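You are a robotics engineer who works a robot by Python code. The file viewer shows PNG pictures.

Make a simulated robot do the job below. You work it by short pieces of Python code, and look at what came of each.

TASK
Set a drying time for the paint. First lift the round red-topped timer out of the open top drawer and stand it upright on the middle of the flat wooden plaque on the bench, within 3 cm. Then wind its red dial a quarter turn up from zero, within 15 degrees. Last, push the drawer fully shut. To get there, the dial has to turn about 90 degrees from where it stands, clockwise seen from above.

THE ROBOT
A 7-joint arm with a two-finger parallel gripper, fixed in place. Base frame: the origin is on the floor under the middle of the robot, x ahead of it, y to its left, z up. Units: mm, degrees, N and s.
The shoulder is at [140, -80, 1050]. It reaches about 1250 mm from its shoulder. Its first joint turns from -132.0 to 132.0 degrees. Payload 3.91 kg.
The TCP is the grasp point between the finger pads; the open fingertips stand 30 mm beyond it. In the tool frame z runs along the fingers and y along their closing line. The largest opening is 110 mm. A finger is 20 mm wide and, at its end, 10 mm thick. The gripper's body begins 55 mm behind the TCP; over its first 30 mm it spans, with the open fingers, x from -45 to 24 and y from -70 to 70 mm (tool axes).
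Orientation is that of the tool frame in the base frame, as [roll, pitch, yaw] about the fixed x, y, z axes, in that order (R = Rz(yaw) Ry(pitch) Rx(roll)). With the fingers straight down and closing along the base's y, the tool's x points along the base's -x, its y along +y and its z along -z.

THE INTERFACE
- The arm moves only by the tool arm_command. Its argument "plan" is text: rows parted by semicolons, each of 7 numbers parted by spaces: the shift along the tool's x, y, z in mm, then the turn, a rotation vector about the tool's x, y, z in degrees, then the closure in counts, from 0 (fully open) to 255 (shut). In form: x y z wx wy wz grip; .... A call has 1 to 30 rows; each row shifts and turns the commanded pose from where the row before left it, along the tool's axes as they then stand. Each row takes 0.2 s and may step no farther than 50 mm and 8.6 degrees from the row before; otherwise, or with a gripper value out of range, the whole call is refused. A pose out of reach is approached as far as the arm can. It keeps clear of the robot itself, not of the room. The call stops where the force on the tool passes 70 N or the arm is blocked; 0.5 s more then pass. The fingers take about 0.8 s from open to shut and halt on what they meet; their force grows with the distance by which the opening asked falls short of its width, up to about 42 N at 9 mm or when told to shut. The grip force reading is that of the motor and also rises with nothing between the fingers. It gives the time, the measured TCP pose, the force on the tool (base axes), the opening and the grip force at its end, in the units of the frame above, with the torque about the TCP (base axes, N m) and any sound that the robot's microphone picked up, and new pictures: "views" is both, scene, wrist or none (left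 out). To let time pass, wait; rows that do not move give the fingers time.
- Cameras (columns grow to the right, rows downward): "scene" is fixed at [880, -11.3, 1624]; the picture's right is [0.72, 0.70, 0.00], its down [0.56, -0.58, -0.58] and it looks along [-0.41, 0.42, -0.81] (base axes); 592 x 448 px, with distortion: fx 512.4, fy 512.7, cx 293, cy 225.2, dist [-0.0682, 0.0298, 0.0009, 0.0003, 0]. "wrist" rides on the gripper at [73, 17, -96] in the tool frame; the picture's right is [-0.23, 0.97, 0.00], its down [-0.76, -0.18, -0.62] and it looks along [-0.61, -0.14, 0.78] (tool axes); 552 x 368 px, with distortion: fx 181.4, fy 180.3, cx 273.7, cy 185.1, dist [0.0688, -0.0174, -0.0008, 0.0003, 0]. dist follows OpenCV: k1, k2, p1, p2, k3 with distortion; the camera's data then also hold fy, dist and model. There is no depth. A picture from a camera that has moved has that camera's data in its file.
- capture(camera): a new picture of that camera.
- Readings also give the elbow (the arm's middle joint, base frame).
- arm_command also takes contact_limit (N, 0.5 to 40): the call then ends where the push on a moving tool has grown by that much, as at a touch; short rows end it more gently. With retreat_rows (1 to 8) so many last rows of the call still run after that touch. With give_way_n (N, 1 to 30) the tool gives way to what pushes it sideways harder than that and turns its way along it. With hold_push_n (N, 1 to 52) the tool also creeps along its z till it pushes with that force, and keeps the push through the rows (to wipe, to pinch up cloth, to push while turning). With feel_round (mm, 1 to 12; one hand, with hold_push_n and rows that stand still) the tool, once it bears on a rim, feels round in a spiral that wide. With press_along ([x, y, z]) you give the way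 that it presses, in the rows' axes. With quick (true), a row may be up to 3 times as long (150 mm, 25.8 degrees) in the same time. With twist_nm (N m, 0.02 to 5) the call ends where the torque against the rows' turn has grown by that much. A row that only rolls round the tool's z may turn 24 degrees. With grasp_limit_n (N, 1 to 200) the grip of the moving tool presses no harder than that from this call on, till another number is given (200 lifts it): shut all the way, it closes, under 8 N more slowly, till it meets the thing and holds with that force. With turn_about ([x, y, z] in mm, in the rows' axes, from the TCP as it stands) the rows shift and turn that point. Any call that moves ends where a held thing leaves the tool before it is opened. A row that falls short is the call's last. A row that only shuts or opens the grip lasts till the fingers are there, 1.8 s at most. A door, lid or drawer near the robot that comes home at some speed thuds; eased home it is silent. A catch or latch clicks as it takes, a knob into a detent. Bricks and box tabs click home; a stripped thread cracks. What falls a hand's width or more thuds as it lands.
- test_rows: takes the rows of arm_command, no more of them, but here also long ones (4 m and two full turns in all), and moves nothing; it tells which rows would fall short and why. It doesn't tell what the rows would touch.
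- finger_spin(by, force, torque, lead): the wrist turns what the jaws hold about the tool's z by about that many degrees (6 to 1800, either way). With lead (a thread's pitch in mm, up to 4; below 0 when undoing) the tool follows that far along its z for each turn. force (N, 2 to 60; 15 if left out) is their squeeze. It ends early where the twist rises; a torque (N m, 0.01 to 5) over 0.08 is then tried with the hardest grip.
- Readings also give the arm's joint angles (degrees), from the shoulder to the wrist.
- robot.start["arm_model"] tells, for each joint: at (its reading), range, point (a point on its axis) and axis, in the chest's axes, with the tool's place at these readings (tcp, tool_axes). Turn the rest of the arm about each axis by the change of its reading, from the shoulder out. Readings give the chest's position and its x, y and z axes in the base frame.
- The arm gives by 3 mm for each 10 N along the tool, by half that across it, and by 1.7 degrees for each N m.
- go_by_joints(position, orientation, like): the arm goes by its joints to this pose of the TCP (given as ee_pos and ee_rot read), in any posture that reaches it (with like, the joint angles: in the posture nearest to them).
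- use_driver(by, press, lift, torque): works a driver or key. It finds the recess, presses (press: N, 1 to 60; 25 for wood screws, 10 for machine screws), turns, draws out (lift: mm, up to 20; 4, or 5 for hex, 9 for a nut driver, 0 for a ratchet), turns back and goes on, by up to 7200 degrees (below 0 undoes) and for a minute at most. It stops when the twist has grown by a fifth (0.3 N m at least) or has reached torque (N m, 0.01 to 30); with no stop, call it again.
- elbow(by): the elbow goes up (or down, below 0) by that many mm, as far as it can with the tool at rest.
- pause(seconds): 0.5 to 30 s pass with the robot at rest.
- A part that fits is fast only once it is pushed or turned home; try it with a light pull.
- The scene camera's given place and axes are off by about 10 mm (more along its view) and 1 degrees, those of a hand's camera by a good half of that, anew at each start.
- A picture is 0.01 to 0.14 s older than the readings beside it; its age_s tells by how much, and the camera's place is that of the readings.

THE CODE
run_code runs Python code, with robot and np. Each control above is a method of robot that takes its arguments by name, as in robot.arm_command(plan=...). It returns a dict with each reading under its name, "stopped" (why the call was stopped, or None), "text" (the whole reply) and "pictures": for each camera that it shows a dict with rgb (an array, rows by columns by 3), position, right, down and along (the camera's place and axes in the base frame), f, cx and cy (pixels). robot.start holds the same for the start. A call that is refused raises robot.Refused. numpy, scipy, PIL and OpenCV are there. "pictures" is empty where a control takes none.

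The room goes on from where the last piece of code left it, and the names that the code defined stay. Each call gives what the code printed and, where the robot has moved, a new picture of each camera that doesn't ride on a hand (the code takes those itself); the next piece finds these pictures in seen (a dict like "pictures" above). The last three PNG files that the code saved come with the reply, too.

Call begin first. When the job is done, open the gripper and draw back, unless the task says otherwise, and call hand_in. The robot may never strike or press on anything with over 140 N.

Request:
begin()

```text
The code runs in /workdir/runs/start0.
clock: 0.0
ee_pos: [527.2, 414.2, 1106.6]
ee_rot: [-180.0, 0.0, 179.9]
force: [-0.2, -0.7, -0.6]
wrist_torque: [0.0, -0.01, -0.01]
opening: 109.9
grip_force: 0.1
joint angles: [-52.7, 15.9, -0.8, 108.6, 0.3, 55.5, 51.7]
elbow: [254.1, 69.9, 1558.9]
chest position: [140.3, 0.2, 1049.4]
chest axes: [[1.0, 0.0, 0.0], [0.0, 1.0, 0.0], [0.0, 0.0, 1.0]]
at 0 s; pictures: scene
```

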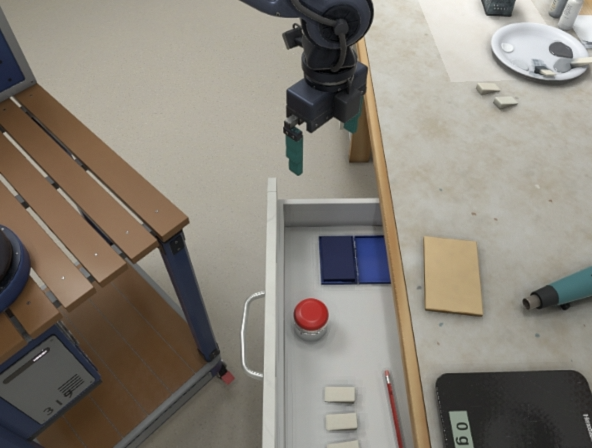

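```python
import numpy as np, cv2
from PIL import Image
print({k:v for k,v in robot.start.items() if k not in('pictures','text')})
def save(p,name,s=2,crop=None):
    a=p['rgb']
    if crop: a=a[crop[1]:crop[3],crop[0]:crop[2]]
    Image.fromarray(a).resize((a.shape[1]*s,a.shape[0]*s),Image.BICUBIC).save(name)
r=robot.capture(camera='wrist'); print(r['text']); W0=r['pictures']['wrist']
print({k:v for k,v in W0.items() if k!='rgb'})
save(W0,'w.png')
r=robot.capture(camera='scene'); S0=r['pictures']['scene']
print({k:v for k,v in S0.items() if k!='rgb'})
save(S0,'s.png')
```

```text
{'stopped': None, 'clock': 0.0, 'ee_pos': [527.2, 414.2, 1106.6], 'ee_rot': [-180.0, 0.0, 179.9], 'force': [-0.2, -0.7, -0.6], 'wrist_torque': [0.0, -0.01, -0.01], 'opening': 109.9, 'grip_force': 0.1, 'joint angles': [-52.7, 15.9, -0.8, 108.6, 0.3, 55.5, 51.7], 'elbow': [254.1, 69.9, 1558.9], 'chest position': [140.3, 0.2, 1049.4], 'chest axes': [[1.0, 0.0, 0.0], [0.0, 1.0, 0.0], [0.0, 0.0, 1.0]], 'arm_model': {'at': [-52.66, 15.89, -0.79, 108.62, 0.26, 55.48, 51.74], 'range': [[-129.0, 129.0], [-84.0, 118.0], [-147.0, 147.0], [2.0, 147.0], [-164.0, 164.0], [-115.0, 115.0], [-172.0, 172.0]], 'point': [[0.0, -80.0, -169.8], [0.0, -80.0, 0.2], [26.9, -44.7, 156.2], [116.2, 71.4, 508.1], [213.2, 194.7, 454.3], [386.3, 414.4, 262.0], [386.3, 414.4, 192.0]], 'axis': [[0.0, 0.0, -1.0], [-0.7951, 0.6065, 0.0], [0.166, 0.2177, 0.9618], [-0.7869, 0.617, -0.0038], [0.5101, 0.6471, -0.5666], [-0.7854, 0.619, -0.0001], [0.0001, 0.0, -1.0]], 'slides': [False, False, False, False, False, False, False], 'tcp': [386.4, 414.4, 57.0], 'tool_axes': [[-1.0, -0.0002, -0.0001], [-0.0002, 1.0, 0.0], [0.0001, 0.0, -1.0]]}}
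taken
{'position': array([ 454.2,  431.4, 1201.3]), 'right': array([ 2.259e-01,  9.742e-01, -6.000e-04]), 'down': array([ 0.7622, -0.1764,  0.6228]), 'along': array([ 0.6066, -0.1412, -0.7823]), 'f': 181.4, 'cx': 273.7, 'cy': 185.1, 'fy': 180.3, 'dist': array([ 0.0688, -0.0174, -0.0008,  0.0003,  0.    ]), 'model': 'radial', 'age_s': 0.036}
{'position': array([ 880. ,  -11.3, 1624. ]), 'right': array([0.7187, 0.6953, 0.    ]), 'down': array([ 0.5647, -0.5837, -0.5834]), 'along': array([-0.4056,  0.4193, -0.8122]), 'f': 512.4, 'cx': 293.0, 'cy': 225.2, 'fy': 512.7, 'dist': array([-0.0682,  0.0298,  0.0009,  0.0003,  0.    ]), 'model': 'radial', 'age_s': 0.021}
at 0 s; pictures: w.png, s.png
```

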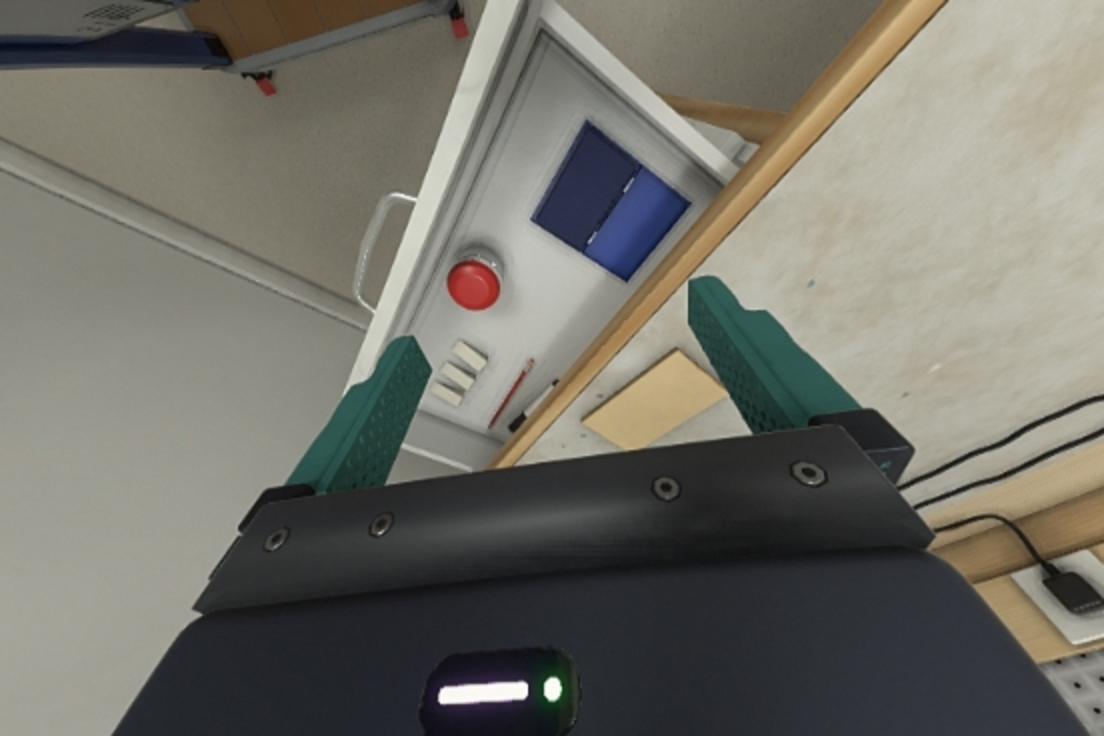

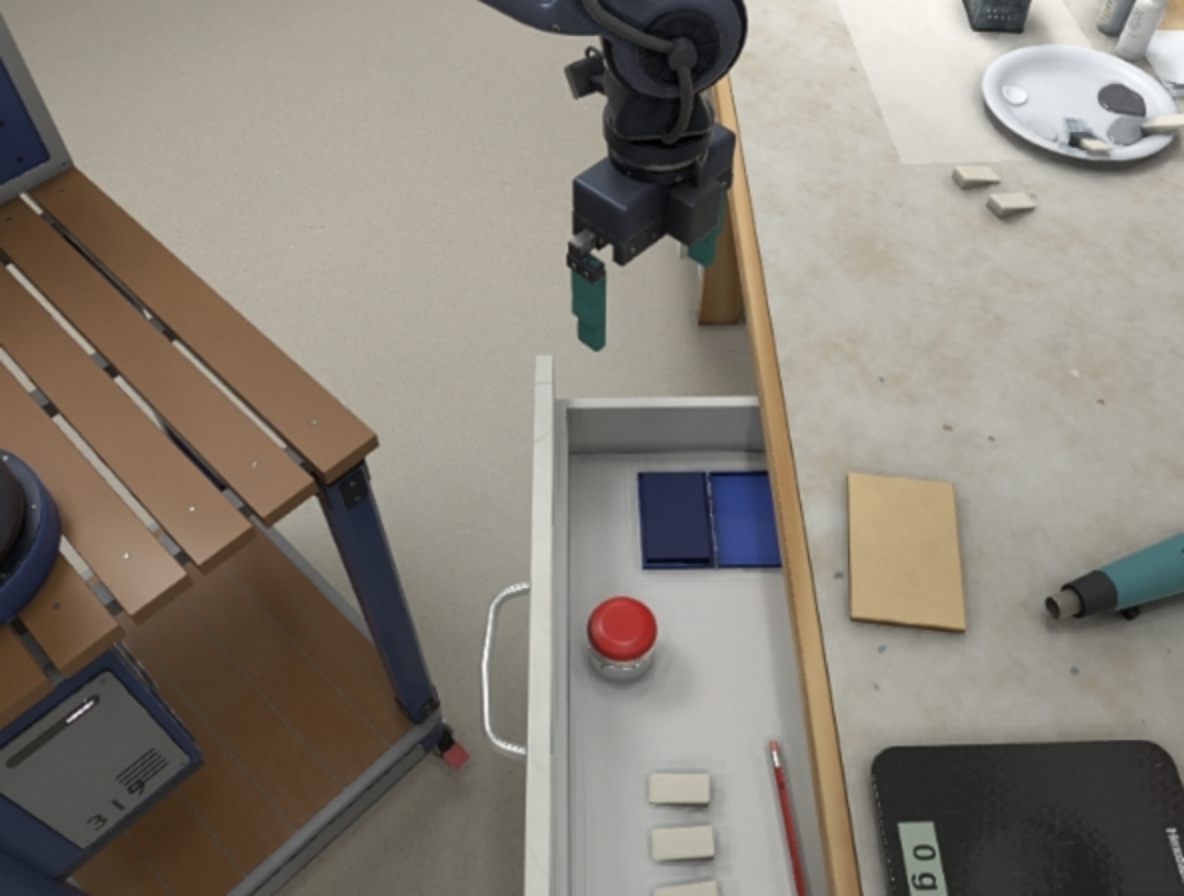

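```python
from scipy.spatial.transform import Rotation as Rot
def Kmat(p): return np.array([[p['f'],0,p['cx']],[0,p.get('fy',p['f']),p['cy']],[0,0,1]])
def ray(p,u,v):
    n=cv2.undistortPointsIter(np.array([[[u,v]]],float),Kmat(p),np.array(p['dist'],float),None,None,(3,100,1e-9))[0,0]
    d=n[0]*np.array(p['right'])+n[1]*np.array(p['down'])+np.array(p['along'])
    return np.array(p['position'],float),d/np.linalg.norm(d)
def tri(obs):
    A=np.zeros((3,3));b=np.zeros(3);rs=[ray(*o) for o in obs]
    for o,d in rs:
        M=np.eye(3)-np.outer(d,d);A+=M;b+=M@o
    x=np.linalg.solve(A,b)
    return x.round(1),[round(np.linalg.norm(np.cross(x-o,d)),1) for o,d in rs]
def onz(p,u,v,z):
    o,d=ray(p,u,v);return (o+d*(z-o[2])/d[2]).round(1)
def proj(p,X):
    X=np.atleast_2d(np.array(X,float))-np.array(p['position'])
    C=np.stack([X@np.array(p['right']),X@np.array(p['down']),X@np.array(p['along'])],1)
    return cv2.projectPoints(C,np.zeros(3),np.zeros(3),Kmat(p),np.array(p['dist'],float))[0][:,0]
def h(u): return (u-0.5)/2
for n,s,w in [('timer',(622,627),(474,286)),('plq_a',(847,473),(677,348)),('plq_b',(851,619),(582,422)),('blue1',(639,472),(588,119)),('blue2',(642,568),(531,220)),('pencil',(773,742),(532,360)),('er1',(679,787),(470,353)),('handle_a',(526,586),(414,200)),('handle_b',(524,752),(373,310)),('drawer_in_corner',(568,401),(546,8))]:
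    print(n,tri([(S0,h(s[0]),h(s[1])),(W0,h(w[0]),h(w[1]))]))
save(S0,'s.png',8,(270,280,350,360))
save(W0,'w.png',8,(200,105,280,175))
```

```text
timer (array([622.3, 300.8, 794.1]), [np.float64(0.2), np.float64(0.2)])
plq_a (array([693.9, 510.1, 891.2]), [np.float64(2.0), np.float64(2.0)])
plq_b (array([779.5, 396.4, 892.8]), [np.float64(2.3), np.float64(2.3)])
blue1 (array([497.8, 462.9, 741.8]), [np.float64(0.1), np.float64(0.1)])
blue2 (array([577.7, 380.7, 742.9]), [np.float64(1.0), np.float64(1.0)])
pencil (array([779.5, 329.6, 747. ]), [np.float64(0.6), np.float64(0.6)])
er1 (array([745.4, 241.2, 747.6]), [np.float64(0.4), np.float64(0.4)])
handle_a (array([523.9, 272.2, 782.1]), [np.float64(2.9), np.float64(2.9)])
handle_b (array([634.5, 161.3, 780.8]), [np.float64(3.9), np.float64(3.9)])
drawer_in_corner (array([419.5, 437.8, 815. ]), [np.float64(0.1), np.float64(0.1)])
at 0 s; pictures: s.png, w.png
```

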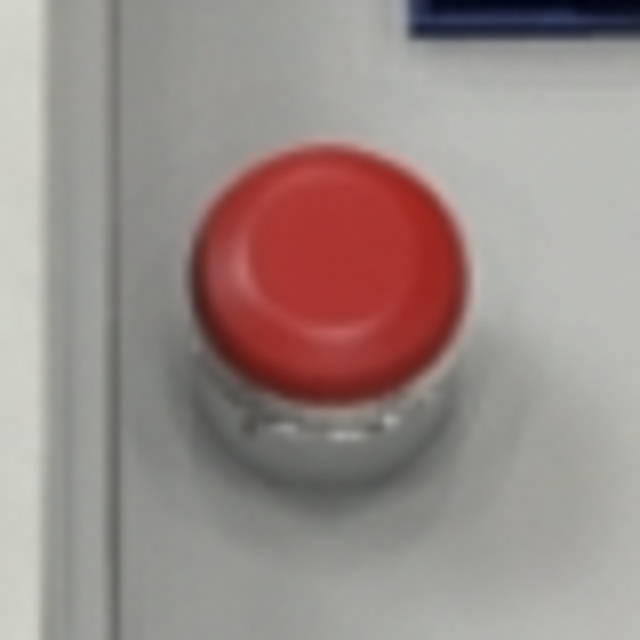

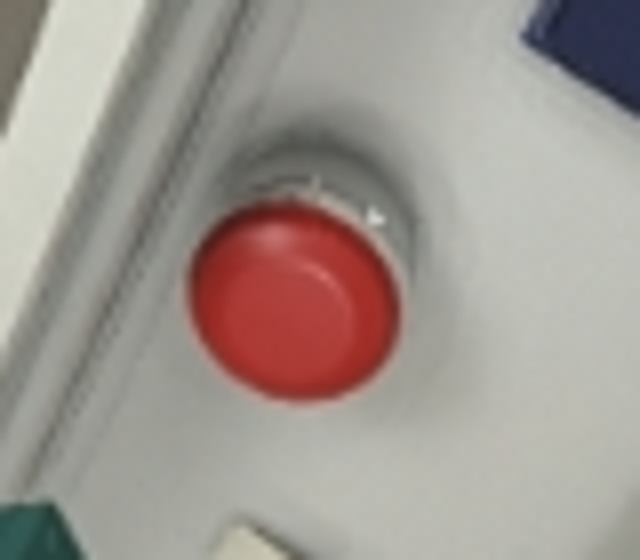

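```python
last=dict(robot.start)
def Rm(rpy): return Rot.from_euler('xyz',rpy,degrees=True).as_matrix()
def Rdown(a):  # tool down, rotated by a deg about base z (ccw from above) from default
    return Rot.from_euler('z',a,degrees=True).as_matrix()@np.diag([-1.,1,-1])
cmd={'p':np.array(last['ee_pos'],float),'R':Rm(last['ee_rot']),'g':0}
def mkrows(p0,R0,p1,R1,g,step=40,astep=8,n=None):
    rv=Rot.from_matrix(R0.T@R1).as_rotvec(degrees=True)
    N=n or max(1,int(np.ceil(max(np.linalg.norm(p1-p0)/step,np.linalg.norm(rv)/astep))))
    rows=[];R=R0.copy()
    for i in range(N):
        d=R.T@((p1-p0)/N)
        rows.append(' '.join('%.3f'%x for x in (*d,*(rv/N)))+' %d'%g)
        R=R@Rot.from_rotvec(rv/N,degrees=True).as_matrix()
    return rows
def show(r):
    print({k:r.get(k) for k in ('stopped','clock','ee_pos','ee_rot','force','wrist_torque','opening','grip_force','joint angles')})
    extra={k:v for k,v in r.items() if k not in ('stopped','clock','ee_pos','ee_rot','force','wrist_torque','opening','grip_force','joint angles','pictures','text','elbow','chest position','chest axes')}
    if extra: print(extra)
def go(p=None,R=None,g=None,step=40,astep=8,views='none',n=None,tail=0,**kw):
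    global last
    p0=np.array(last['ee_pos'],float);R0=Rm(last['ee_rot'])
    p1=p0 if p is None else np.array(p,float); R1=R0 if R is None else R
    if g is not None: cmd['g']=g
    rows=mkrows(p0,R0,p1,R1,cmd['g'],step,astep,n)+['0 0 0 0 0 0 %d'%cmd['g']]*tail
    for i in range(0,len(rows),30):
        last=robot.arm_command(plan='; '.join(rows[i:i+30]),views=views if i+30>=len(rows) else 'none',**kw)
        if last['stopped']: break
    show(last); return last
for n,s in [('front top outer a',(536,356)),('front top inner a',(553,356)),('front top inner b',(551,890))]:
    print(n,[onz(S0,h(s[0]),h(s[1]),z) for z in (820,840)])
for s in [(757,400),(835,890)]: print('bench edge',onz(S0,h(s[0]),h(s[1]),883))
for s in [(847,473),(952,481),(965,629),(851,619)]: print('plq',onz(S0,h(s[0]),h(s[1]),892))
r=go([622,301,1000],Rdown(45),views='both'); W1=r['pictures']['wrist']; save(W1,'w.png')
```

```text
front top outer a [array([356.8, 454.3, 820. ]), array([369.8, 442.8, 840. ])]
front top inner a [array([369.5, 466.6, 820. ]), array([382.2, 454.7, 840. ])]
front top inner b [array([739.2,  96.1, 820. ]), array([742.7,  93.5, 840. ])]
bench edge [583.  522.6 883. ]
bench edge [891.3 223.  883. ]
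plq [693.6 507.1 892. ]
plq [764.8 564.2 892. ]
plq [849.2 450.1 892. ]
plq [778.5 394.5 892. ]
{'stopped': None, 'clock': 1.8, 'ee_pos': [621.2, 300.5, 1000.0], 'ee_rot': [179.7, -0.3, -134.9], 'force': [-0.3, 0.2, -0.1], 'wrist_torque': [-0.01, 0.01, 0.03], 'opening': 109.9, 'grip_force': 0.1, 'joint angles': [-34.3, 21.5, 4.7, 115.2, -2.1, 43.6, -4.9]}
{"joints allow a turn about the tool's z of": [230.0, -220.0]}
at 2 s; pictures: scene, w.png
```

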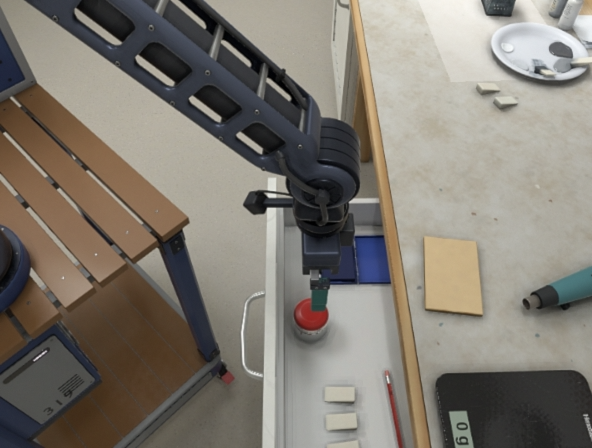

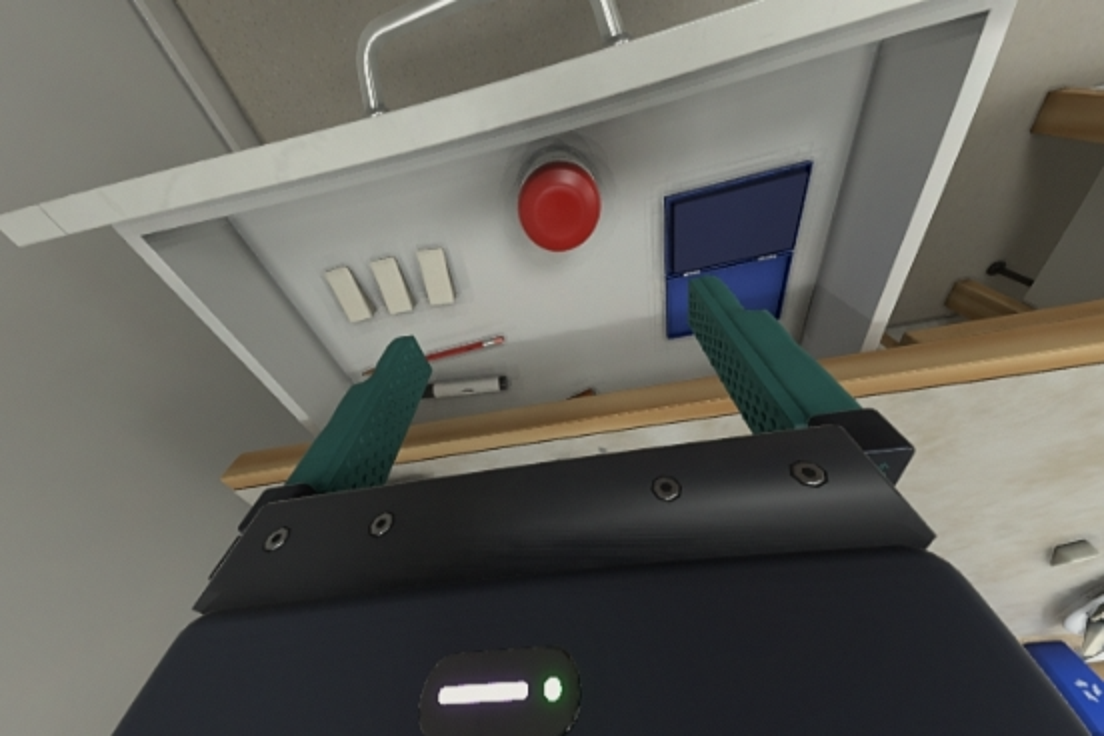

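```python
r=go([622,301,890],Rdown(45),views='both'); W2=r['pictures']['wrist']; save(W2,'w.png')
def redblob(p,near=None):
    a=p['rgb'].astype(int)
    m=((a[...,0]-np.maximum(a[...,1],a[...,2]))>45)&(a[...,0]>1.9*a[...,1])
    n,lab,st,c=cv2.connectedComponentsWithStats(m.astype(np.uint8))
    i=1+np.argmax(st[1:,4]); return lab==i,st[i],c[i]
obs=[]
for p in (S0,W0,W1,W2):
    m,st,c=redblob(p);print(st,c);obs.append((p,*c))
print(tri(obs),tri(obs[1:]))
m,st,c=redblob(W2)
save(W2,'w2.png',8,(int(c[0])-60,int(c[1])-65,int(c[0])+60,int(c[1])+55))
```

```text
{'stopped': None, 'clock': 2.9, 'ee_pos': [620.6, 301.7, 890.1], 'ee_rot': [-179.7, 0.1, -135.0], 'force': [0.8, 0.3, -0.5], 'wrist_torque': [0.01, -0.03, 0.0], 'opening': 109.9, 'grip_force': 0.1, 'joint angles': [-35.4, 30.3, 3.8, 117.7, -4.2, 31.9, -2.9]}
{"joints allow a turn about the tool's z of": [230.0, -220.0]}
[295 299  33  31 813] [310.84747847 313.99507995]
[224 131  26  24 477] [236.36477987 142.48218029]
[ 260   84   40   41 1266] [279.21484992 104.38625592]
[ 253  104   60   56 2507] [282.58077383 131.98404467]
(array([620.3, 305.8, 795.9]), [np.float64(6.9), np.float64(4.7), np.float64(5.2), np.float64(5.4)]) (array([614.3, 307. , 813.7]), [np.float64(0.9), np.float64(1.6), np.float64(0.7)])
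at 3 s; pictures: scene, w.png, w2.png
```

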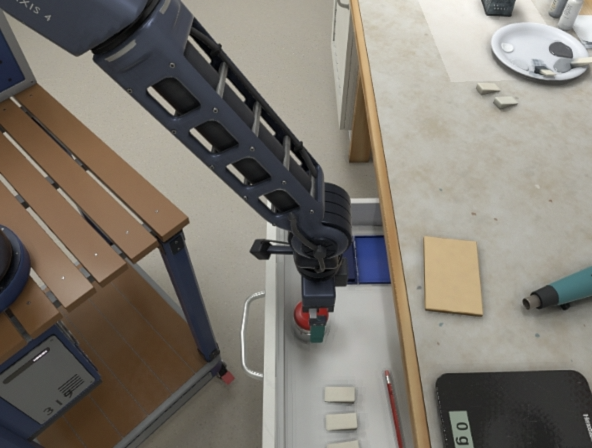

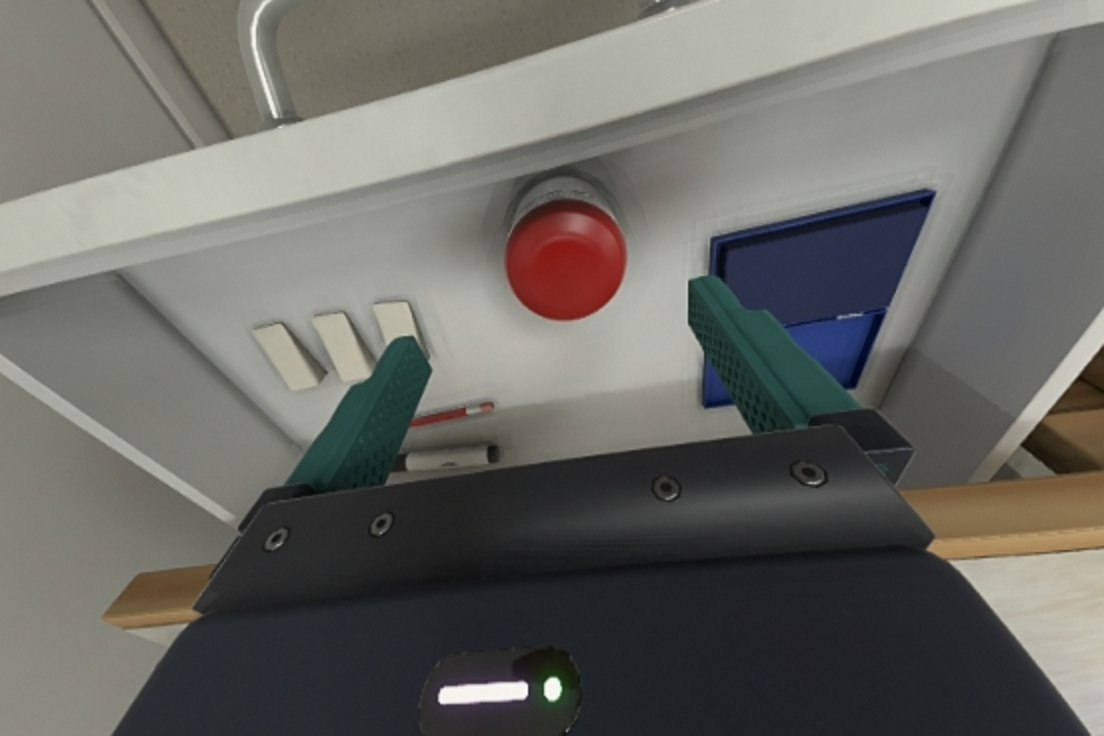

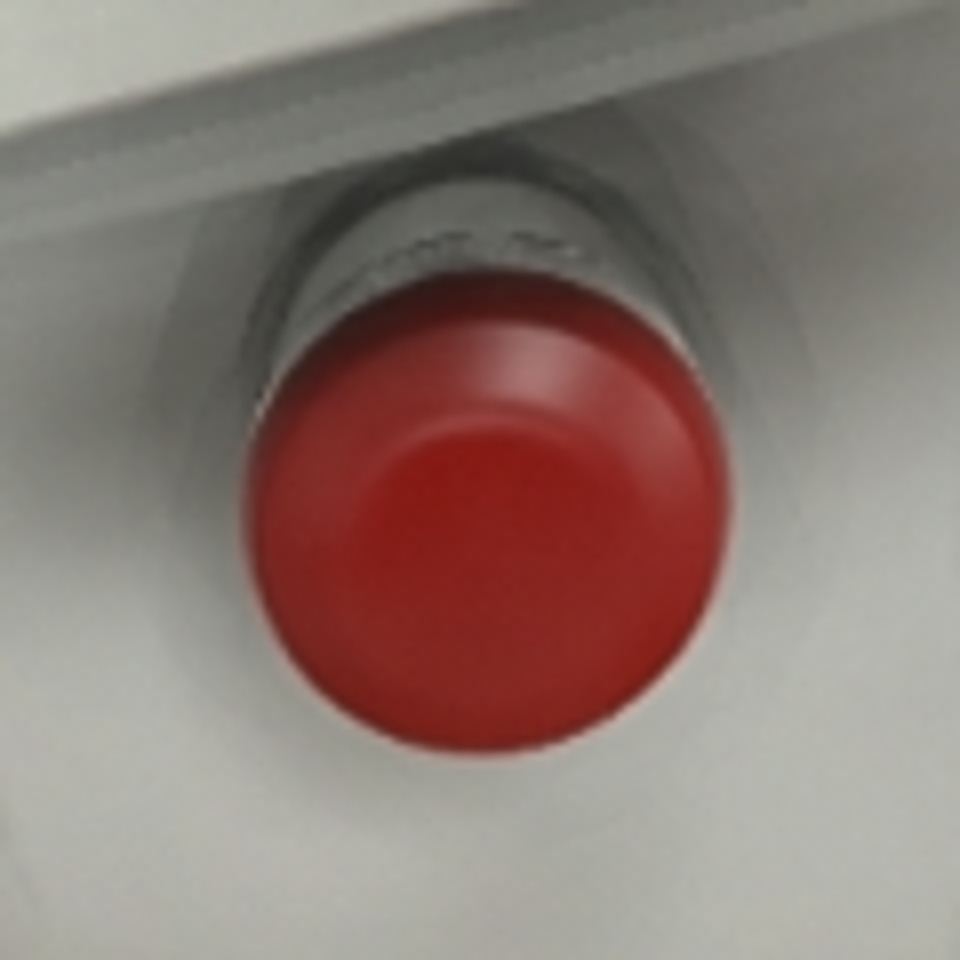

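```python
views={'W0':W0,'W1':W1,'W2':W2}
poses={}
go([615,306,940],Rdown(45))
r=go([615,306,940],Rdown(-45),views='wrist',tail=1); W3=r['pictures']['wrist']; poses['W3']=(r['ee_pos'],r['ee_rot'])
r=go([615,306,940],Rdown(-135),views='wrist',tail=1); W4=r['pictures']['wrist']; poses['W4']=(r['ee_pos'],r['ee_rot'])
save(W3,'w3.png');save(W4,'w4.png')
obs=[]
for p in (W0,W1,W2,W3,W4):
    m,st,c=redblob(p);print(st,c);obs.append((p,*c))
print(tri(obs))
m,st,c=redblob(W4)
save(W4,'w2.png',8,(int(c[0])-60,int(c[1])-65,int(c[0])+60,int(c[1])+55))
```

```text
{'stopped': None, 'clock': 3.8, 'ee_pos': [619.2, 305.8, 940.6], 'ee_rot': [179.9, 0.2, -134.9], 'force': [0.1, 0.6, 0.7], 'wrist_torque': [-0.03, 0.0, 0.01], 'opening': 109.9, 'grip_force': 0.0, 'joint angles': [-35.0, 26.1, 4.8, 116.9, -3.3, 36.9, -3.3]}
{"joints allow a turn about the tool's z of": [230.0, -220.0]}
{'stopped': None, 'clock': 6.7, 'ee_pos': [614.2, 305.9, 938.6], 'ee_rot': [-180.0, -0.1, 134.7], 'force': [0.3, 0.3, -0.3], 'wrist_torque': [0.0, -0.03, -0.03], 'opening': 109.9, 'grip_force': 0.0, 'joint angles': [-54.4, 27.0, -18.3, 117.3, 13.6, 37.7, 72.3]}
{"joints allow a turn about the tool's z of": [140.0, -310.0]}
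{'stopped': None, 'clock': 9.5, 'ee_pos': [615.0, 307.1, 938.6], 'ee_rot': [179.8, 0.0, 45.5], 'force': [1.5, 0.1, -0.1], 'wrist_torque': [-0.01, -0.02, -0.02], 'opening': 109.9, 'grip_force': 0.1, 'joint angles': [-71.4, 31.8, -39.8, 117.1, 30.4, 41.7, 146.9]}
{"joints allow a turn about the tool's z of": [50.0, -360.0]}
[224 131  26  24 477] [236.36477987 142.48218029]
[ 260   84   40   41 1266] [279.21484992 104.38625592]
[ 253  104   60   56 2507] [282.58077383 131.98404467]
[ 249   97   47   49 1796] [272.57238307 121.33463252]
[ 251  100   47   49 1765] [274.37563739 123.27592068]
(array([613.3, 306.1, 817.2]), [np.float64(1.8), np.float64(2.0), np.float64(0.8), np.float64(0.5), np.float64(2.0)])
at 9 s; pictures: scene, w3.png, w4.png, w2.png
```

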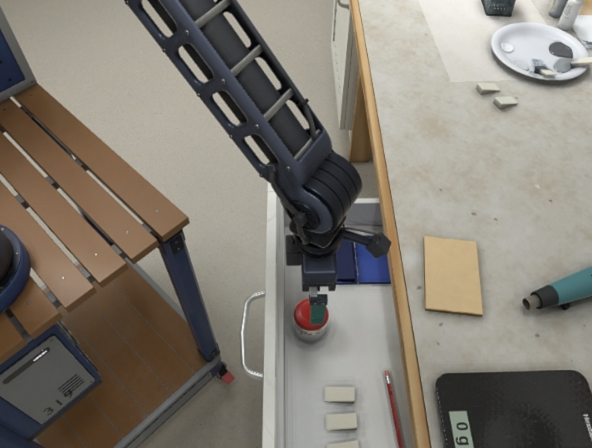

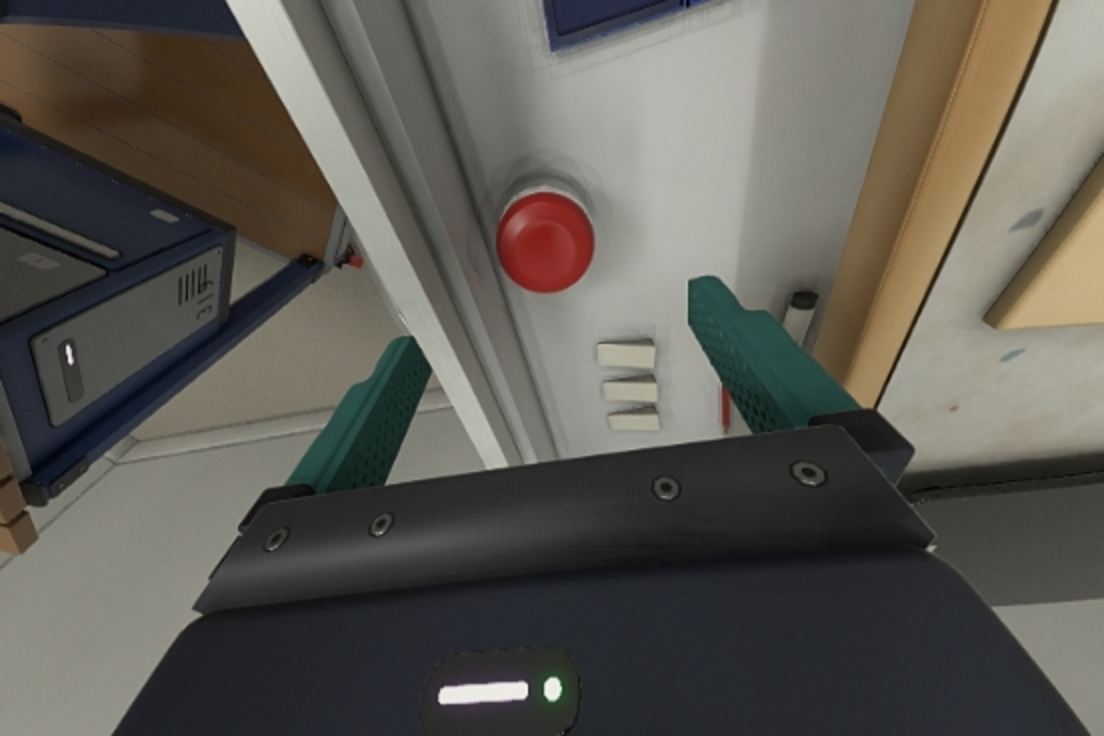

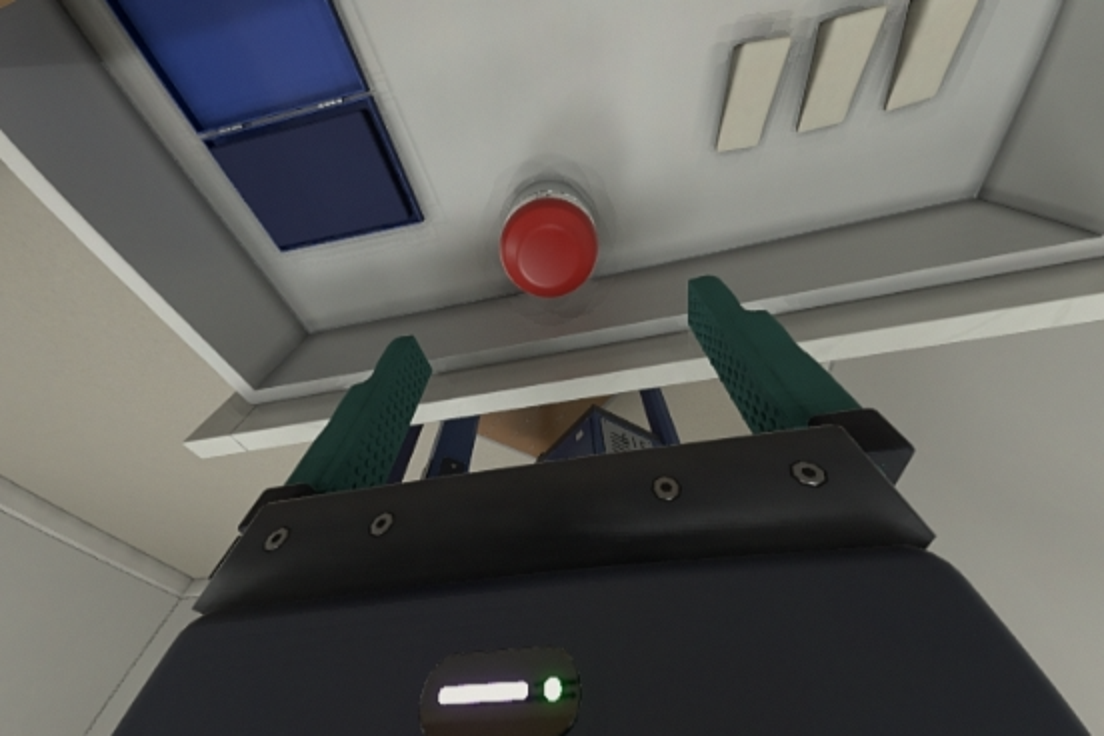

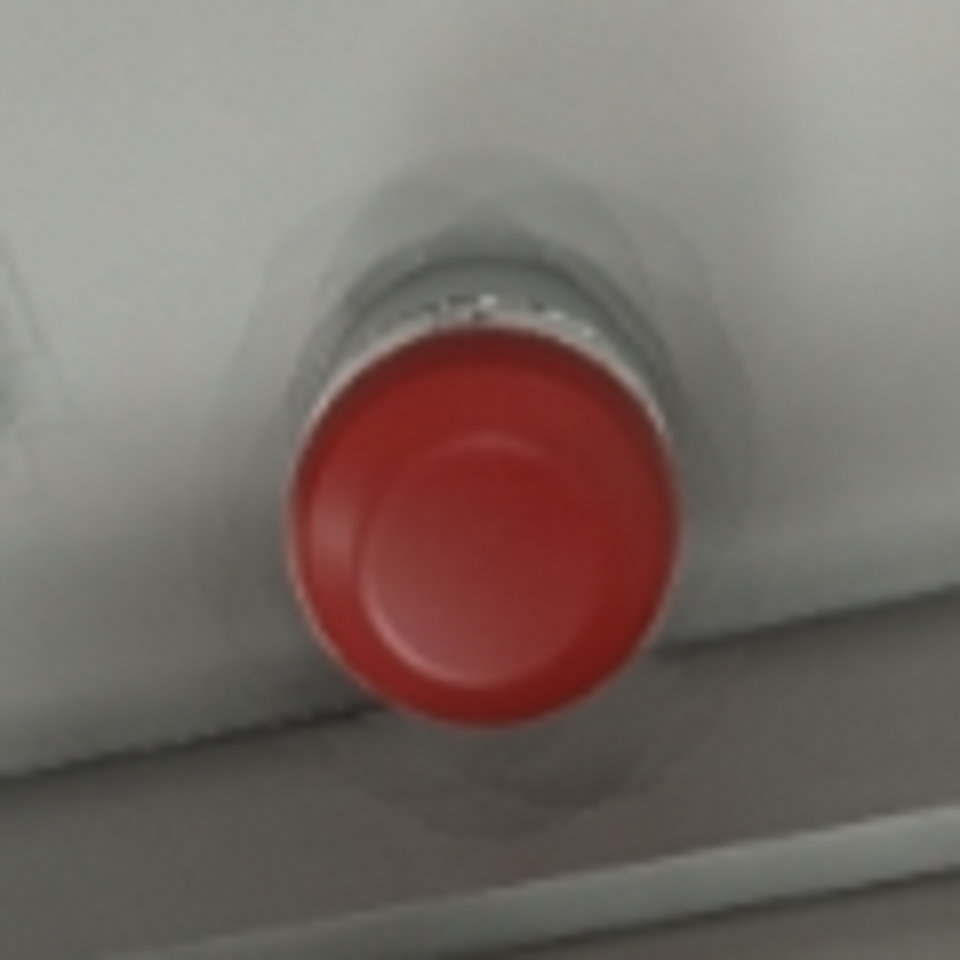

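```python
go([615,306,940],Rdown(-45)); r=go([614,306,940],Rdown(45),views='wrist',tail=1); W5=r['pictures']['wrist']
from scipy.optimize import least_squares
V={'S0':S0,'W0':W0,'W1':W1,'W2':W2,'W3':W3,'W4':W4,'W5':W5}
feat={
'blueA':{'S0':(639,472),'W0':(588,119),'W1':(811,162),'W2':(934,190),'W4':(281,251)},
'blueB':{'S0':(642,568),'W0':(531,220),'W1':(665,198),'W2':(711,238),'W3':(552,51),'W4':(424,221)},
'blueC':{'W0':(627,282),'W1':(668,338),'W2':(704,408)},
'frontOut':{'S0':(536,356),'W4':(203,458)},
'frontIn':{'S0':(552,355),'W4':(184,441)},
'plq_b':{'S0':(851,619),'W0':(582,422),'W3':(996,329)},
'plq_a':{'S0':(847,473),'W0':(677,348)},
'pencil':{'S0':(773,742),'W0':(532,360),'W1':(504,340),'W2':(494,407)},
'floorFar':{'W1':(880,42),'W2':(1058,33),'W4':(309,333)},
'floorNear':{'W1':(228,216),'W2':(118,270),'W4':(978,197)},
'inTopNear':{'W1':(141,236),'W4':(1102,236)},
'fleck':{'S0':(883,649),'W3':(1012,355)},
'fleck2':{'S0':(838,575),'W3':(1027,219)},
'handleA':{'S0':(527,586),'W0':(414,200),'W1':(615,40),'W2':(660,10)},
'handleB':{'S0':(524,752),'W0':(373,310),'W1':(375,113),'W2':(283,123)},
}
feat={k:{n:(h(u),h(v)) for n,(u,v) in d.items()} for k,d in feat.items()}
feat['timer']={n:tuple(redblob(p)[2]) for n,p in V.items()}
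def corr(p,x):
    B=np.stack([p['right'],p['down'],p['along']],1)
    q=dict(p);q['position']=np.array(p['position'])+B@x[:3]
    B2=B@Rot.from_rotvec(x[3:6],degrees=True).as_matrix()
    q['right'],q['down'],q['along']=B2.T
    return q
def bundle(V,feat):
    names=list(feat)
    X0=np.concatenate([tri([(V[n],*uv) for n,uv in feat[k].items()])[0] for k in names])
    def res(x):
        C={n:corr(p,x[:6] if n[0]=='S' else x[6:12]) for n,p in V.items()}
        out=[x[:3]/np.array([7,7,14]),x[3:6]/0.8,x[6:9]/4,x[9:12]/0.5]
        for i,k in enumerate(names):
            for n,uv in feat[k].items():
                out.append((proj(C[n],x[12+3*i:15+3*i])[0]-uv)/(0.7 if not k.startswith('handle') else 2))
        return np.concatenate(out)
    s=least_squares(res,np.concatenate([np.zeros(12),X0]),loss='soft_l1')
    print('scene',s.x[:6].round(2),'wrist',s.x[6:12].round(2),'cost',s.cost)
    C={n:corr(p,s.x[:6] if n[0]=='S' else s.x[6:12]) for n,p in V.items()}
    for i,k in enumerate(names):
        X=s.x[12+3*i:15+3*i]
        print(k,X.round(1),{n:round(float(np.linalg.norm(proj(C[n],X)[0]-uv)),1) for n,uv in feat[k].items()})
    return s.x[:6],s.x[6:12]
xs,xw=bundle(V,feat)
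save(W5,'w.png')
```

```text
{'stopped': None, 'clock': 12.4, 'ee_pos': [614.5, 305.9, 940.0], 'ee_rot': [180.0, 0.1, 134.9], 'force': [0.4, -0.6, 0.2], 'wrist_torque': [0.0, 0.0, -0.03], 'opening': 109.9, 'grip_force': 0.0, 'joint angles': [-53.7, 26.8, -17.5, 117.2, 12.7, 37.8, 73.1]}
{"joints allow a turn about the tool's z of": [140.0, -310.0]}
{'stopped': None, 'clock': 15.2, 'ee_pos': [613.9, 305.6, 941.3], 'ee_rot': [-179.7, -0.1, -135.3], 'force': [0.4, 0.0, -0.2], 'wrist_torque': [-0.02, 0.02, -0.03], 'opening': 109.9, 'grip_force': 0.1, 'joint angles': [-36.0, 25.8, 3.8, 117.2, -3.0, 37.0, -3.0]}
{"joints allow a turn about the tool's z of": [230.0, -220.0]}
scene [ 2.57 -1.99  4.26  0.7  -0.45 -0.44] wrist [-1.32 -5.92 -3.69 -0.03  0.18 -0.46] cost 35.466032255657474
blueA [488.2 461.3 760.2] {'S0': 0.7, 'W0': 0.4, 'W1': 0.6, 'W2': 1.6, 'W4': 0.2}
blueB [566.6 383.5 755.9] {'S0': 0.1, 'W0': 0.7, 'W1': 0.5, 'W2': 1.0, 'W3': 0.8, 'W4': 0.8}
blueC [667.6 485.4 760.8] {'W0': 0.0, 'W1': 0.1, 'W2': 0.0}
frontOut [365.6 440.  860.7] {'S0': 0.4, 'W4': 0.2}
frontIn [373.8 453.9 857. ] {'S0': 0.2, 'W4': 0.1}
plq_b [767.  400.6 900.9] {'S0': 0.7, 'W0': 0.6, 'W3': 0.2}
plq_a [680.8 511.6 899.6] {'S0': 0.3, 'W0': 0.4}
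pencil [766.9 335.8 757.7] {'S0': 0.3, 'W0': 0.6, 'W1': 0.4, 'W2': 0.4}
floorFar [431.6 428.7 769.3] {'W1': 4.4, 'W2': 1.6, 'W4': 0.6}
floorNear [776.1  86.3 770. ] {'W1': 1.5, 'W2': 6.3, 'W4': 0.8}
inTopNear [780.5  70.  829.9] {'W1': 0.1, 'W4': 0.0}
fleck [799.2 399.3 894. ] {'S0': 0.2, 'W3': 0.1}
fleck2 [734.5 428.4 893.7] {'S0': 0.1, 'W3': 0.0}
handleA [518.  282.2 791.3] {'S0': 1.5, 'W0': 4.7, 'W1': 0.9, 'W2': 0.5}
handleB [630.3 171.  791.5] {'S0': 0.9, 'W0': 4.2, 'W1': 1.8, 'W2': 0.3}
timer [612.8 305.3 800.1] {'S0': 0.8, 'W0': 0.9, 'W1': 0.3, 'W2': 0.2, 'W3': 0.9, 'W4': 0.3, 'W5': 1.2}
at 15 s; pictures: scene, w.png
```

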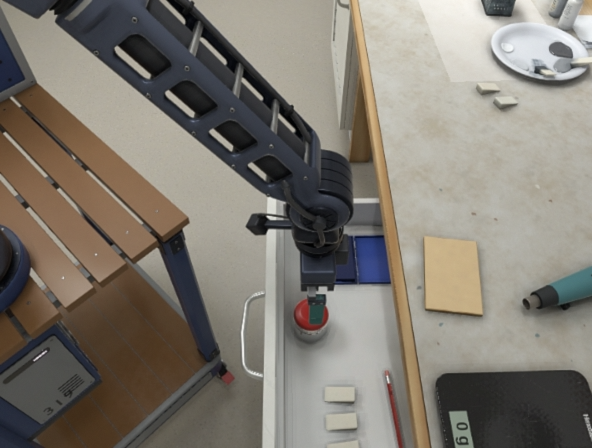

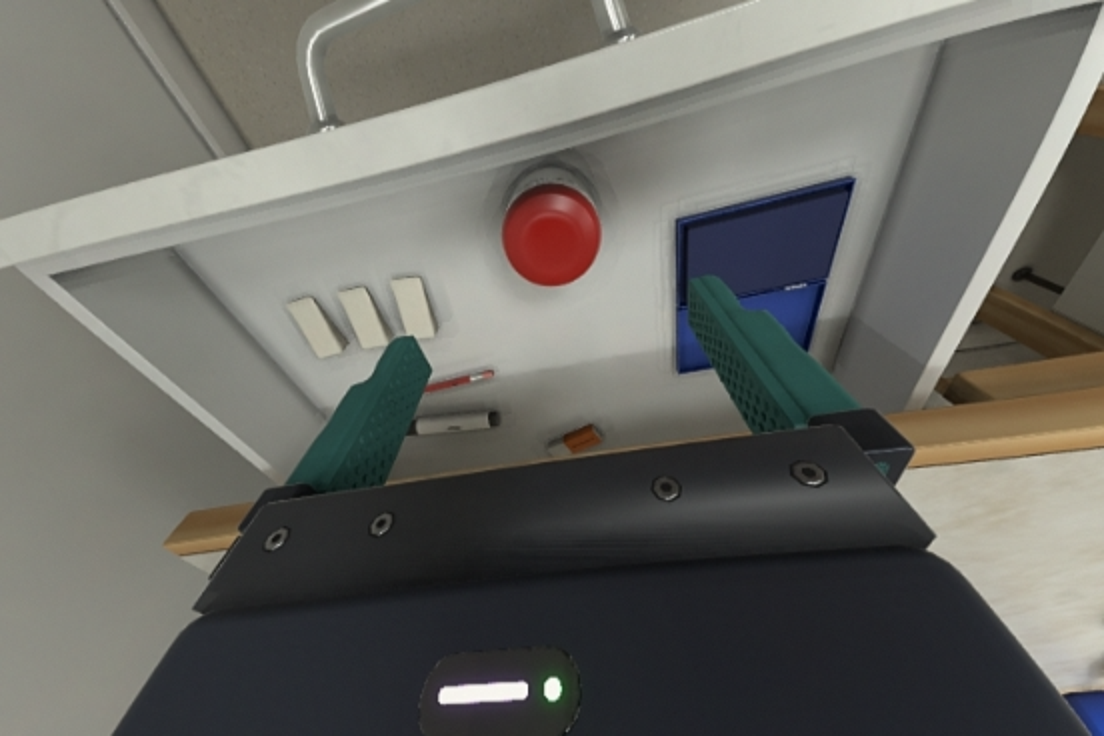

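```python
go([613,305.5,875],Rdown(45),g=255,tail=4)
r=go([613,305.5,822],Rdown(45),step=2,contact_limit=2.5,views='wrist'); print(r['text']); Wt=r['pictures']['wrist']; save(Wt,'w.png')
r=robot.pause(seconds=0.6); last=r; show(r)
```

```text
{'stopped': None, 'clock': 16.4, 'ee_pos': [614.1, 306.1, 873.6], 'ee_rot': [179.6, 0.0, -134.6], 'force': [0.6, 0.0, 0.7], 'wrist_torque': [0.0, 0.0, 0.0], 'opening': 0.0, 'grip_force': 29.0, 'joint angles': [-35.7, 31.6, 4.0, 118.3, -3.4, 30.4, -3.4]}
{'mean force': [0.2, -0.25, -0.36], "joints allow a turn about the tool's z of": [230.0, -220.0]}
{'stopped': "stopped in row 14: the force on the tool changed by as much as was asked; the commanded pose now lies on the row's line, as far along as the tool got", 'clock': 19.7, 'ee_pos': [612.8, 306.3, 851.7], 'ee_rot': [179.6, 0.0, -134.6], 'force': [-0.8, 0.6, 1.0], 'wrist_torque': [0.01, -0.04, -0.02], 'opening': 0.0, 'grip_force': 29.6, 'joint angles': [-35.9, 33.6, 3.8, 118.3, -3.6, 28.4, -3.1]}
{"joints allow a turn about the tool's z of": [230.0, -220.0], 'stopped in row 14': "the force on the tool changed by as much as was asked; the commanded pose now lies on the row's line, as far along as the tool got"}
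clock: 19.7
ee_pos: [612.8, 306.3, 851.7]
ee_rot: [179.6, 0.0, -134.6]
force: [-0.8, 0.6, 1.0]
wrist_torque: [0.01, -0.04, -0.02]
opening: 0.0
grip_force: 29.6
joint angles: [-35.9, 33.6, 3.8, 118.3, -3.6, 28.4, -3.1]
elbow: [411.7, 120.9, 1476.7]
joints allow a turn about the tool's z of: [230.0, -220.0]
chest position: [140.3, 0.2, 1049.4]
chest axes: [[1.0, 0.0, 0.0], [0.0, 1.0, 0.0], [0.0, 0.0, 1.0]]
stopped in row 14: the force on the tool changed by as much as was asked; the commanded pose now lies on the row's line, as far along as the tool got
{'stopped': None, 'clock': 20.3, 'ee_pos': [612.8, 306.3, 851.7], 'ee_rot': [179.6, 0.0, -134.6], 'force': [0.0, 0.4, 0.7], 'wrist_torque': [0.02, -0.01, 0.01], 'opening': 0.0, 'grip_force': 29.6, 'joint angles': [-35.9, 33.6, 3.8, 118.3, -3.6, 28.4, -3.1]}
{'mean force': [-0.4, 0.16, 0.92]}
at 20 s; pictures: scene, w.png
```

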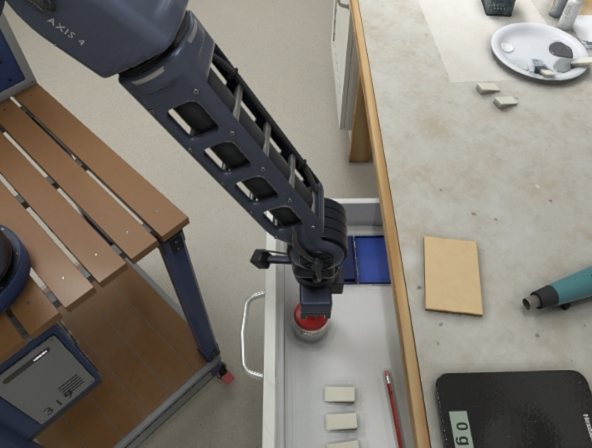

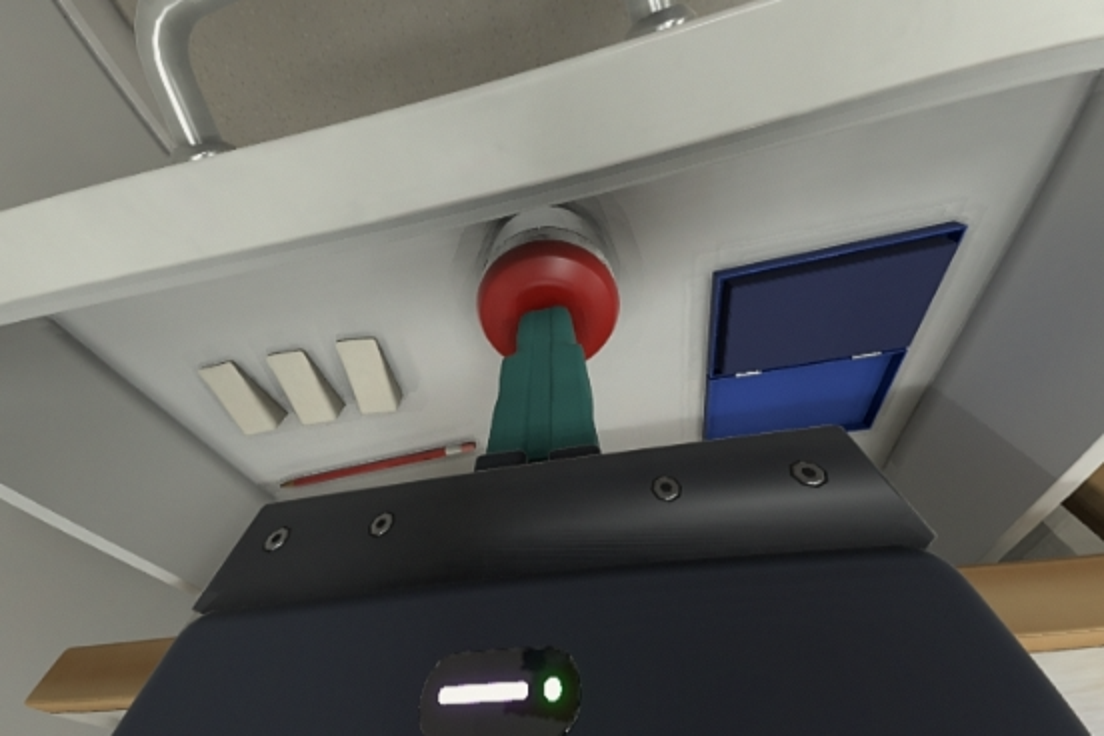

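```python
r=go([612.8,306.3,850.2],Rm(last['ee_rot']),tail=4)
go([613,305.5,880],Rdown(45))
r=go([613,305.5,880],Rdown(45),g=0,tail=4,views='wrist'); W6=r['pictures']['wrist']; V['W6']=W6
for k in ('floorFar','floorNear'): feat.pop(k,None)
for k in ('handleA','handleB'): feat[k].pop('W0',None)
V['Wt']=Wt
feat['blueA']['Wt']=(h(966),h(224)); feat['blueB']['Wt']=(h(714),h(272)); feat['pencil']['Wt']=(h(476),h(446))
feat['blueA']['W5']=(h(854),h(178)); feat['blueB']['W5']=(h(677),h(219)); feat['blueC']['W5']=(h(678),h(374)); feat['pencil']['W5']=(h(494),h(374))
feat['timer']['W6']=tuple(redblob(W6)[2])
def bundle(V,feat,zfix={}):
    names=list(feat)
    X0=np.concatenate([tri([(V[n],*uv) for n,uv in feat[k].items()])[0] for k in names])
    def res(x):
        C={n:corr(p,x[:6] if n[0]=='S' else x[6:12]) for n,p in V.items()}
        out=[x[:3]/np.array([7,7,14]),x[3:6]/0.8,x[6:9]/4,x[9:12]/0.5]
        for i,k in enumerate(names):
            for n,uv in feat[k].items():
                out.append((proj(C[n],x[12+3*i:15+3*i])[0]-uv)/(0.7 if not k.startswith('handle') else 2))
            if k in zfix: out.append(np.array([(x[14+3*i]-zfix[k][0])/zfix[k][1]]))
        return np.concatenate(out)
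    s=least_squares(res,np.concatenate([np.zeros(12),X0]),loss='soft_l1')
    print('scene',s.x[:6].round(2),'wrist',s.x[6:12].round(2),'cost',s.cost)
    C={n:corr(p,s.x[:6] if n[0]=='S' else s.x[6:12]) for n,p in V.items()}
    for i,k in enumerate(names):
        X=s.x[12+3*i:15+3*i]
        print(k,X.round(1),{n:round(float(np.linalg.norm(proj(C[n],X)[0]-uv)),1) for n,uv in feat[k].items()})
    return s.x[:6],s.x[6:12]
xs,xw=bundle(V,feat,{'timer':(813,1.5)})
```

```text
{'stopped': None, 'clock': 21.3, 'ee_pos': [612.8, 306.3, 851.7], 'ee_rot': [179.6, 0.0, -134.6], 'force': [-0.2, -0.3, 3.4], 'wrist_torque': [0.0, 0.03, 0.01], 'opening': 0.0, 'grip_force': 29.6, 'joint angles': [-35.9, 33.6, 3.8, 118.3, -3.6, 28.4, -3.1]}
{'mean force': [-0.84, -0.28, 3.34], "joints allow a turn about the tool's z of": [230.0, -220.0]}
{'stopped': None, 'clock': 22.0, 'ee_pos': [613.1, 305.2, 877.6], 'ee_rot': [180.0, -0.1, -135.1], 'force': [-0.1, 0.4, -0.4], 'wrist_torque': [-0.01, 0.04, -0.02], 'opening': 0.0, 'grip_force': 30.0, 'joint angles': [-36.4, 31.2, 3.4, 118.2, -3.7, 30.8, -2.4]}
{"joints allow a turn about the tool's z of": [230.0, -220.0]}
{'stopped': None, 'clock': 23.2, 'ee_pos': [613.2, 305.4, 879.9], 'ee_rot': [-179.8, 0.3, -135.1], 'force': [-0.1, 0.3, -0.4], 'wrist_torque': [0.0, 0.0, 0.03], 'opening': 109.8, 'grip_force': 0.1, 'joint angles': [-36.3, 30.9, 3.5, 118.4, -3.7, 30.5, -2.4]}
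{'mean force': [-0.06, 0.08, -0.08], "joints allow a turn about the tool's z of": [230.0, -220.0]}
scene [ 2.32 -3.64  0.17  0.89 -0.41 -0.46] wrist [ -1.02   2.34 -10.21   0.33   0.13  -0.33] cost 18.197111543891374
blueA [488.7 461.3 770.1] {'S0': 0.6, 'W0': 0.3, 'W1': 0.6, 'W2': 0.7, 'W4': 0.3, 'Wt': 0.3, 'W5': 2.0}
blueB [567.1 383.3 765.4] {'S0': 0.2, 'W0': 0.3, 'W1': 0.9, 'W2': 0.2, 'W3': 0.9, 'W4': 1.4, 'Wt': 0.8, 'W5': 0.4}
blueC [668.7 485.5 769.9] {'W0': 0.4, 'W1': 0.3, 'W2': 0.2, 'W5': 1.2}
frontOut [367.3 439.1 870.6] {'S0': 0.2, 'W4': 0.1}
frontIn [375.4 452.8 867.1] {'S0': 0.1, 'W4': 0.0}
plq_b [767.1 399.  911.5] {'S0': 0.6, 'W0': 1.4, 'W3': 0.3}
plq_a [681.1 510.9 909. ] {'S0': 0.1, 'W0': 0.1}
pencil [766.5 335.5 767.3] {'S0': 0.1, 'W0': 0.7, 'W1': 0.4, 'W2': 0.7, 'Wt': 0.4, 'W5': 0.3}
inTopNear [777.9  72.6 842.6] {'W1': 0.0, 'W4': 0.0}
fleck [799.  397.6 904.6] {'S0': 0.3, 'W3': 0.1}
fleck2 [734.8 426.6 904.7] {'S0': 0.0, 'W3': 0.0}
handleA [517.7 284.2 795.9] {'S0': 1.8, 'W1': 0.3, 'W2': 0.4}
handleB [631.2 171.8 801.4] {'S0': 1.2, 'W1': 1.0, 'W2': 0.3}
timer [613.  305.2 812.2] {'S0': 0.1, 'W0': 0.9, 'W1': 0.2, 'W2': 0.4, 'W3': 0.8, 'W4': 0.2, 'W5': 0.9, 'W6': 0.4}
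at 23 s; pictures: scene
```

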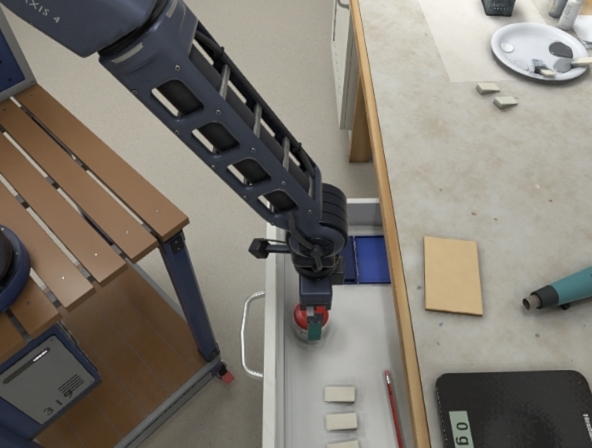

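```python
from PIL import ImageDraw
def overlay(p,sets,name,s=4,crop=None):
    a=p['rgb'];crop=crop or (0,0,a.shape[1],a.shape[0])
    im=Image.fromarray(a[crop[1]:crop[3],crop[0]:crop[2]]);im=im.resize((im.width*s,im.height*s),Image.BICUBIC);d=ImageDraw.Draw(im)
    for uv,col in sets:
        for u,v in uv:
            x=(u-crop[0]+.5)*s;y=(v-crop[1]+.5)*s;d.ellipse((x-1.5,y-1.5,x+1.5,y+1.5),fill=col)
    im.save(name)
P=np.array(last['ee_pos']);R=Rm(last['ee_rot'])
tips=np.array([P+R@np.array([x,y,30]) for x in(-10,10) for y in(-65,-55,55,65)])
def circ(c,r,z,n=48): t=np.linspace(0,2*np.pi,n,endpoint=False);return np.stack([c[0]+r*np.cos(t),c[1]+r*np.sin(t),z+0*t],1)
Wc=corr(W6,xw)
overlay(W6,[(proj(W6,tips),'yellow'),(proj(Wc,tips),'cyan'),(proj(Wc,circ((613,305.3),30,808)),'lime'),(proj(Wc,circ((613,305.3),30,760)),'blue'),(proj(Wc,circ((613,305.3),18,821.5)),'white')],'o.png',5,(180,70,400,220))
Sc=corr(S0,xs)
overlay(S0,[(proj(Sc,circ((613,305.3),30,808)),'lime'),(proj(Sc,circ((613,305.3),30,760)),'blue'),(proj(Sc,circ((613,305.3),18,821.5)),'white')],'o2.png',10,(270,280,350,360))
```

```text
at 23 s; pictures: o.png, o2.png
```

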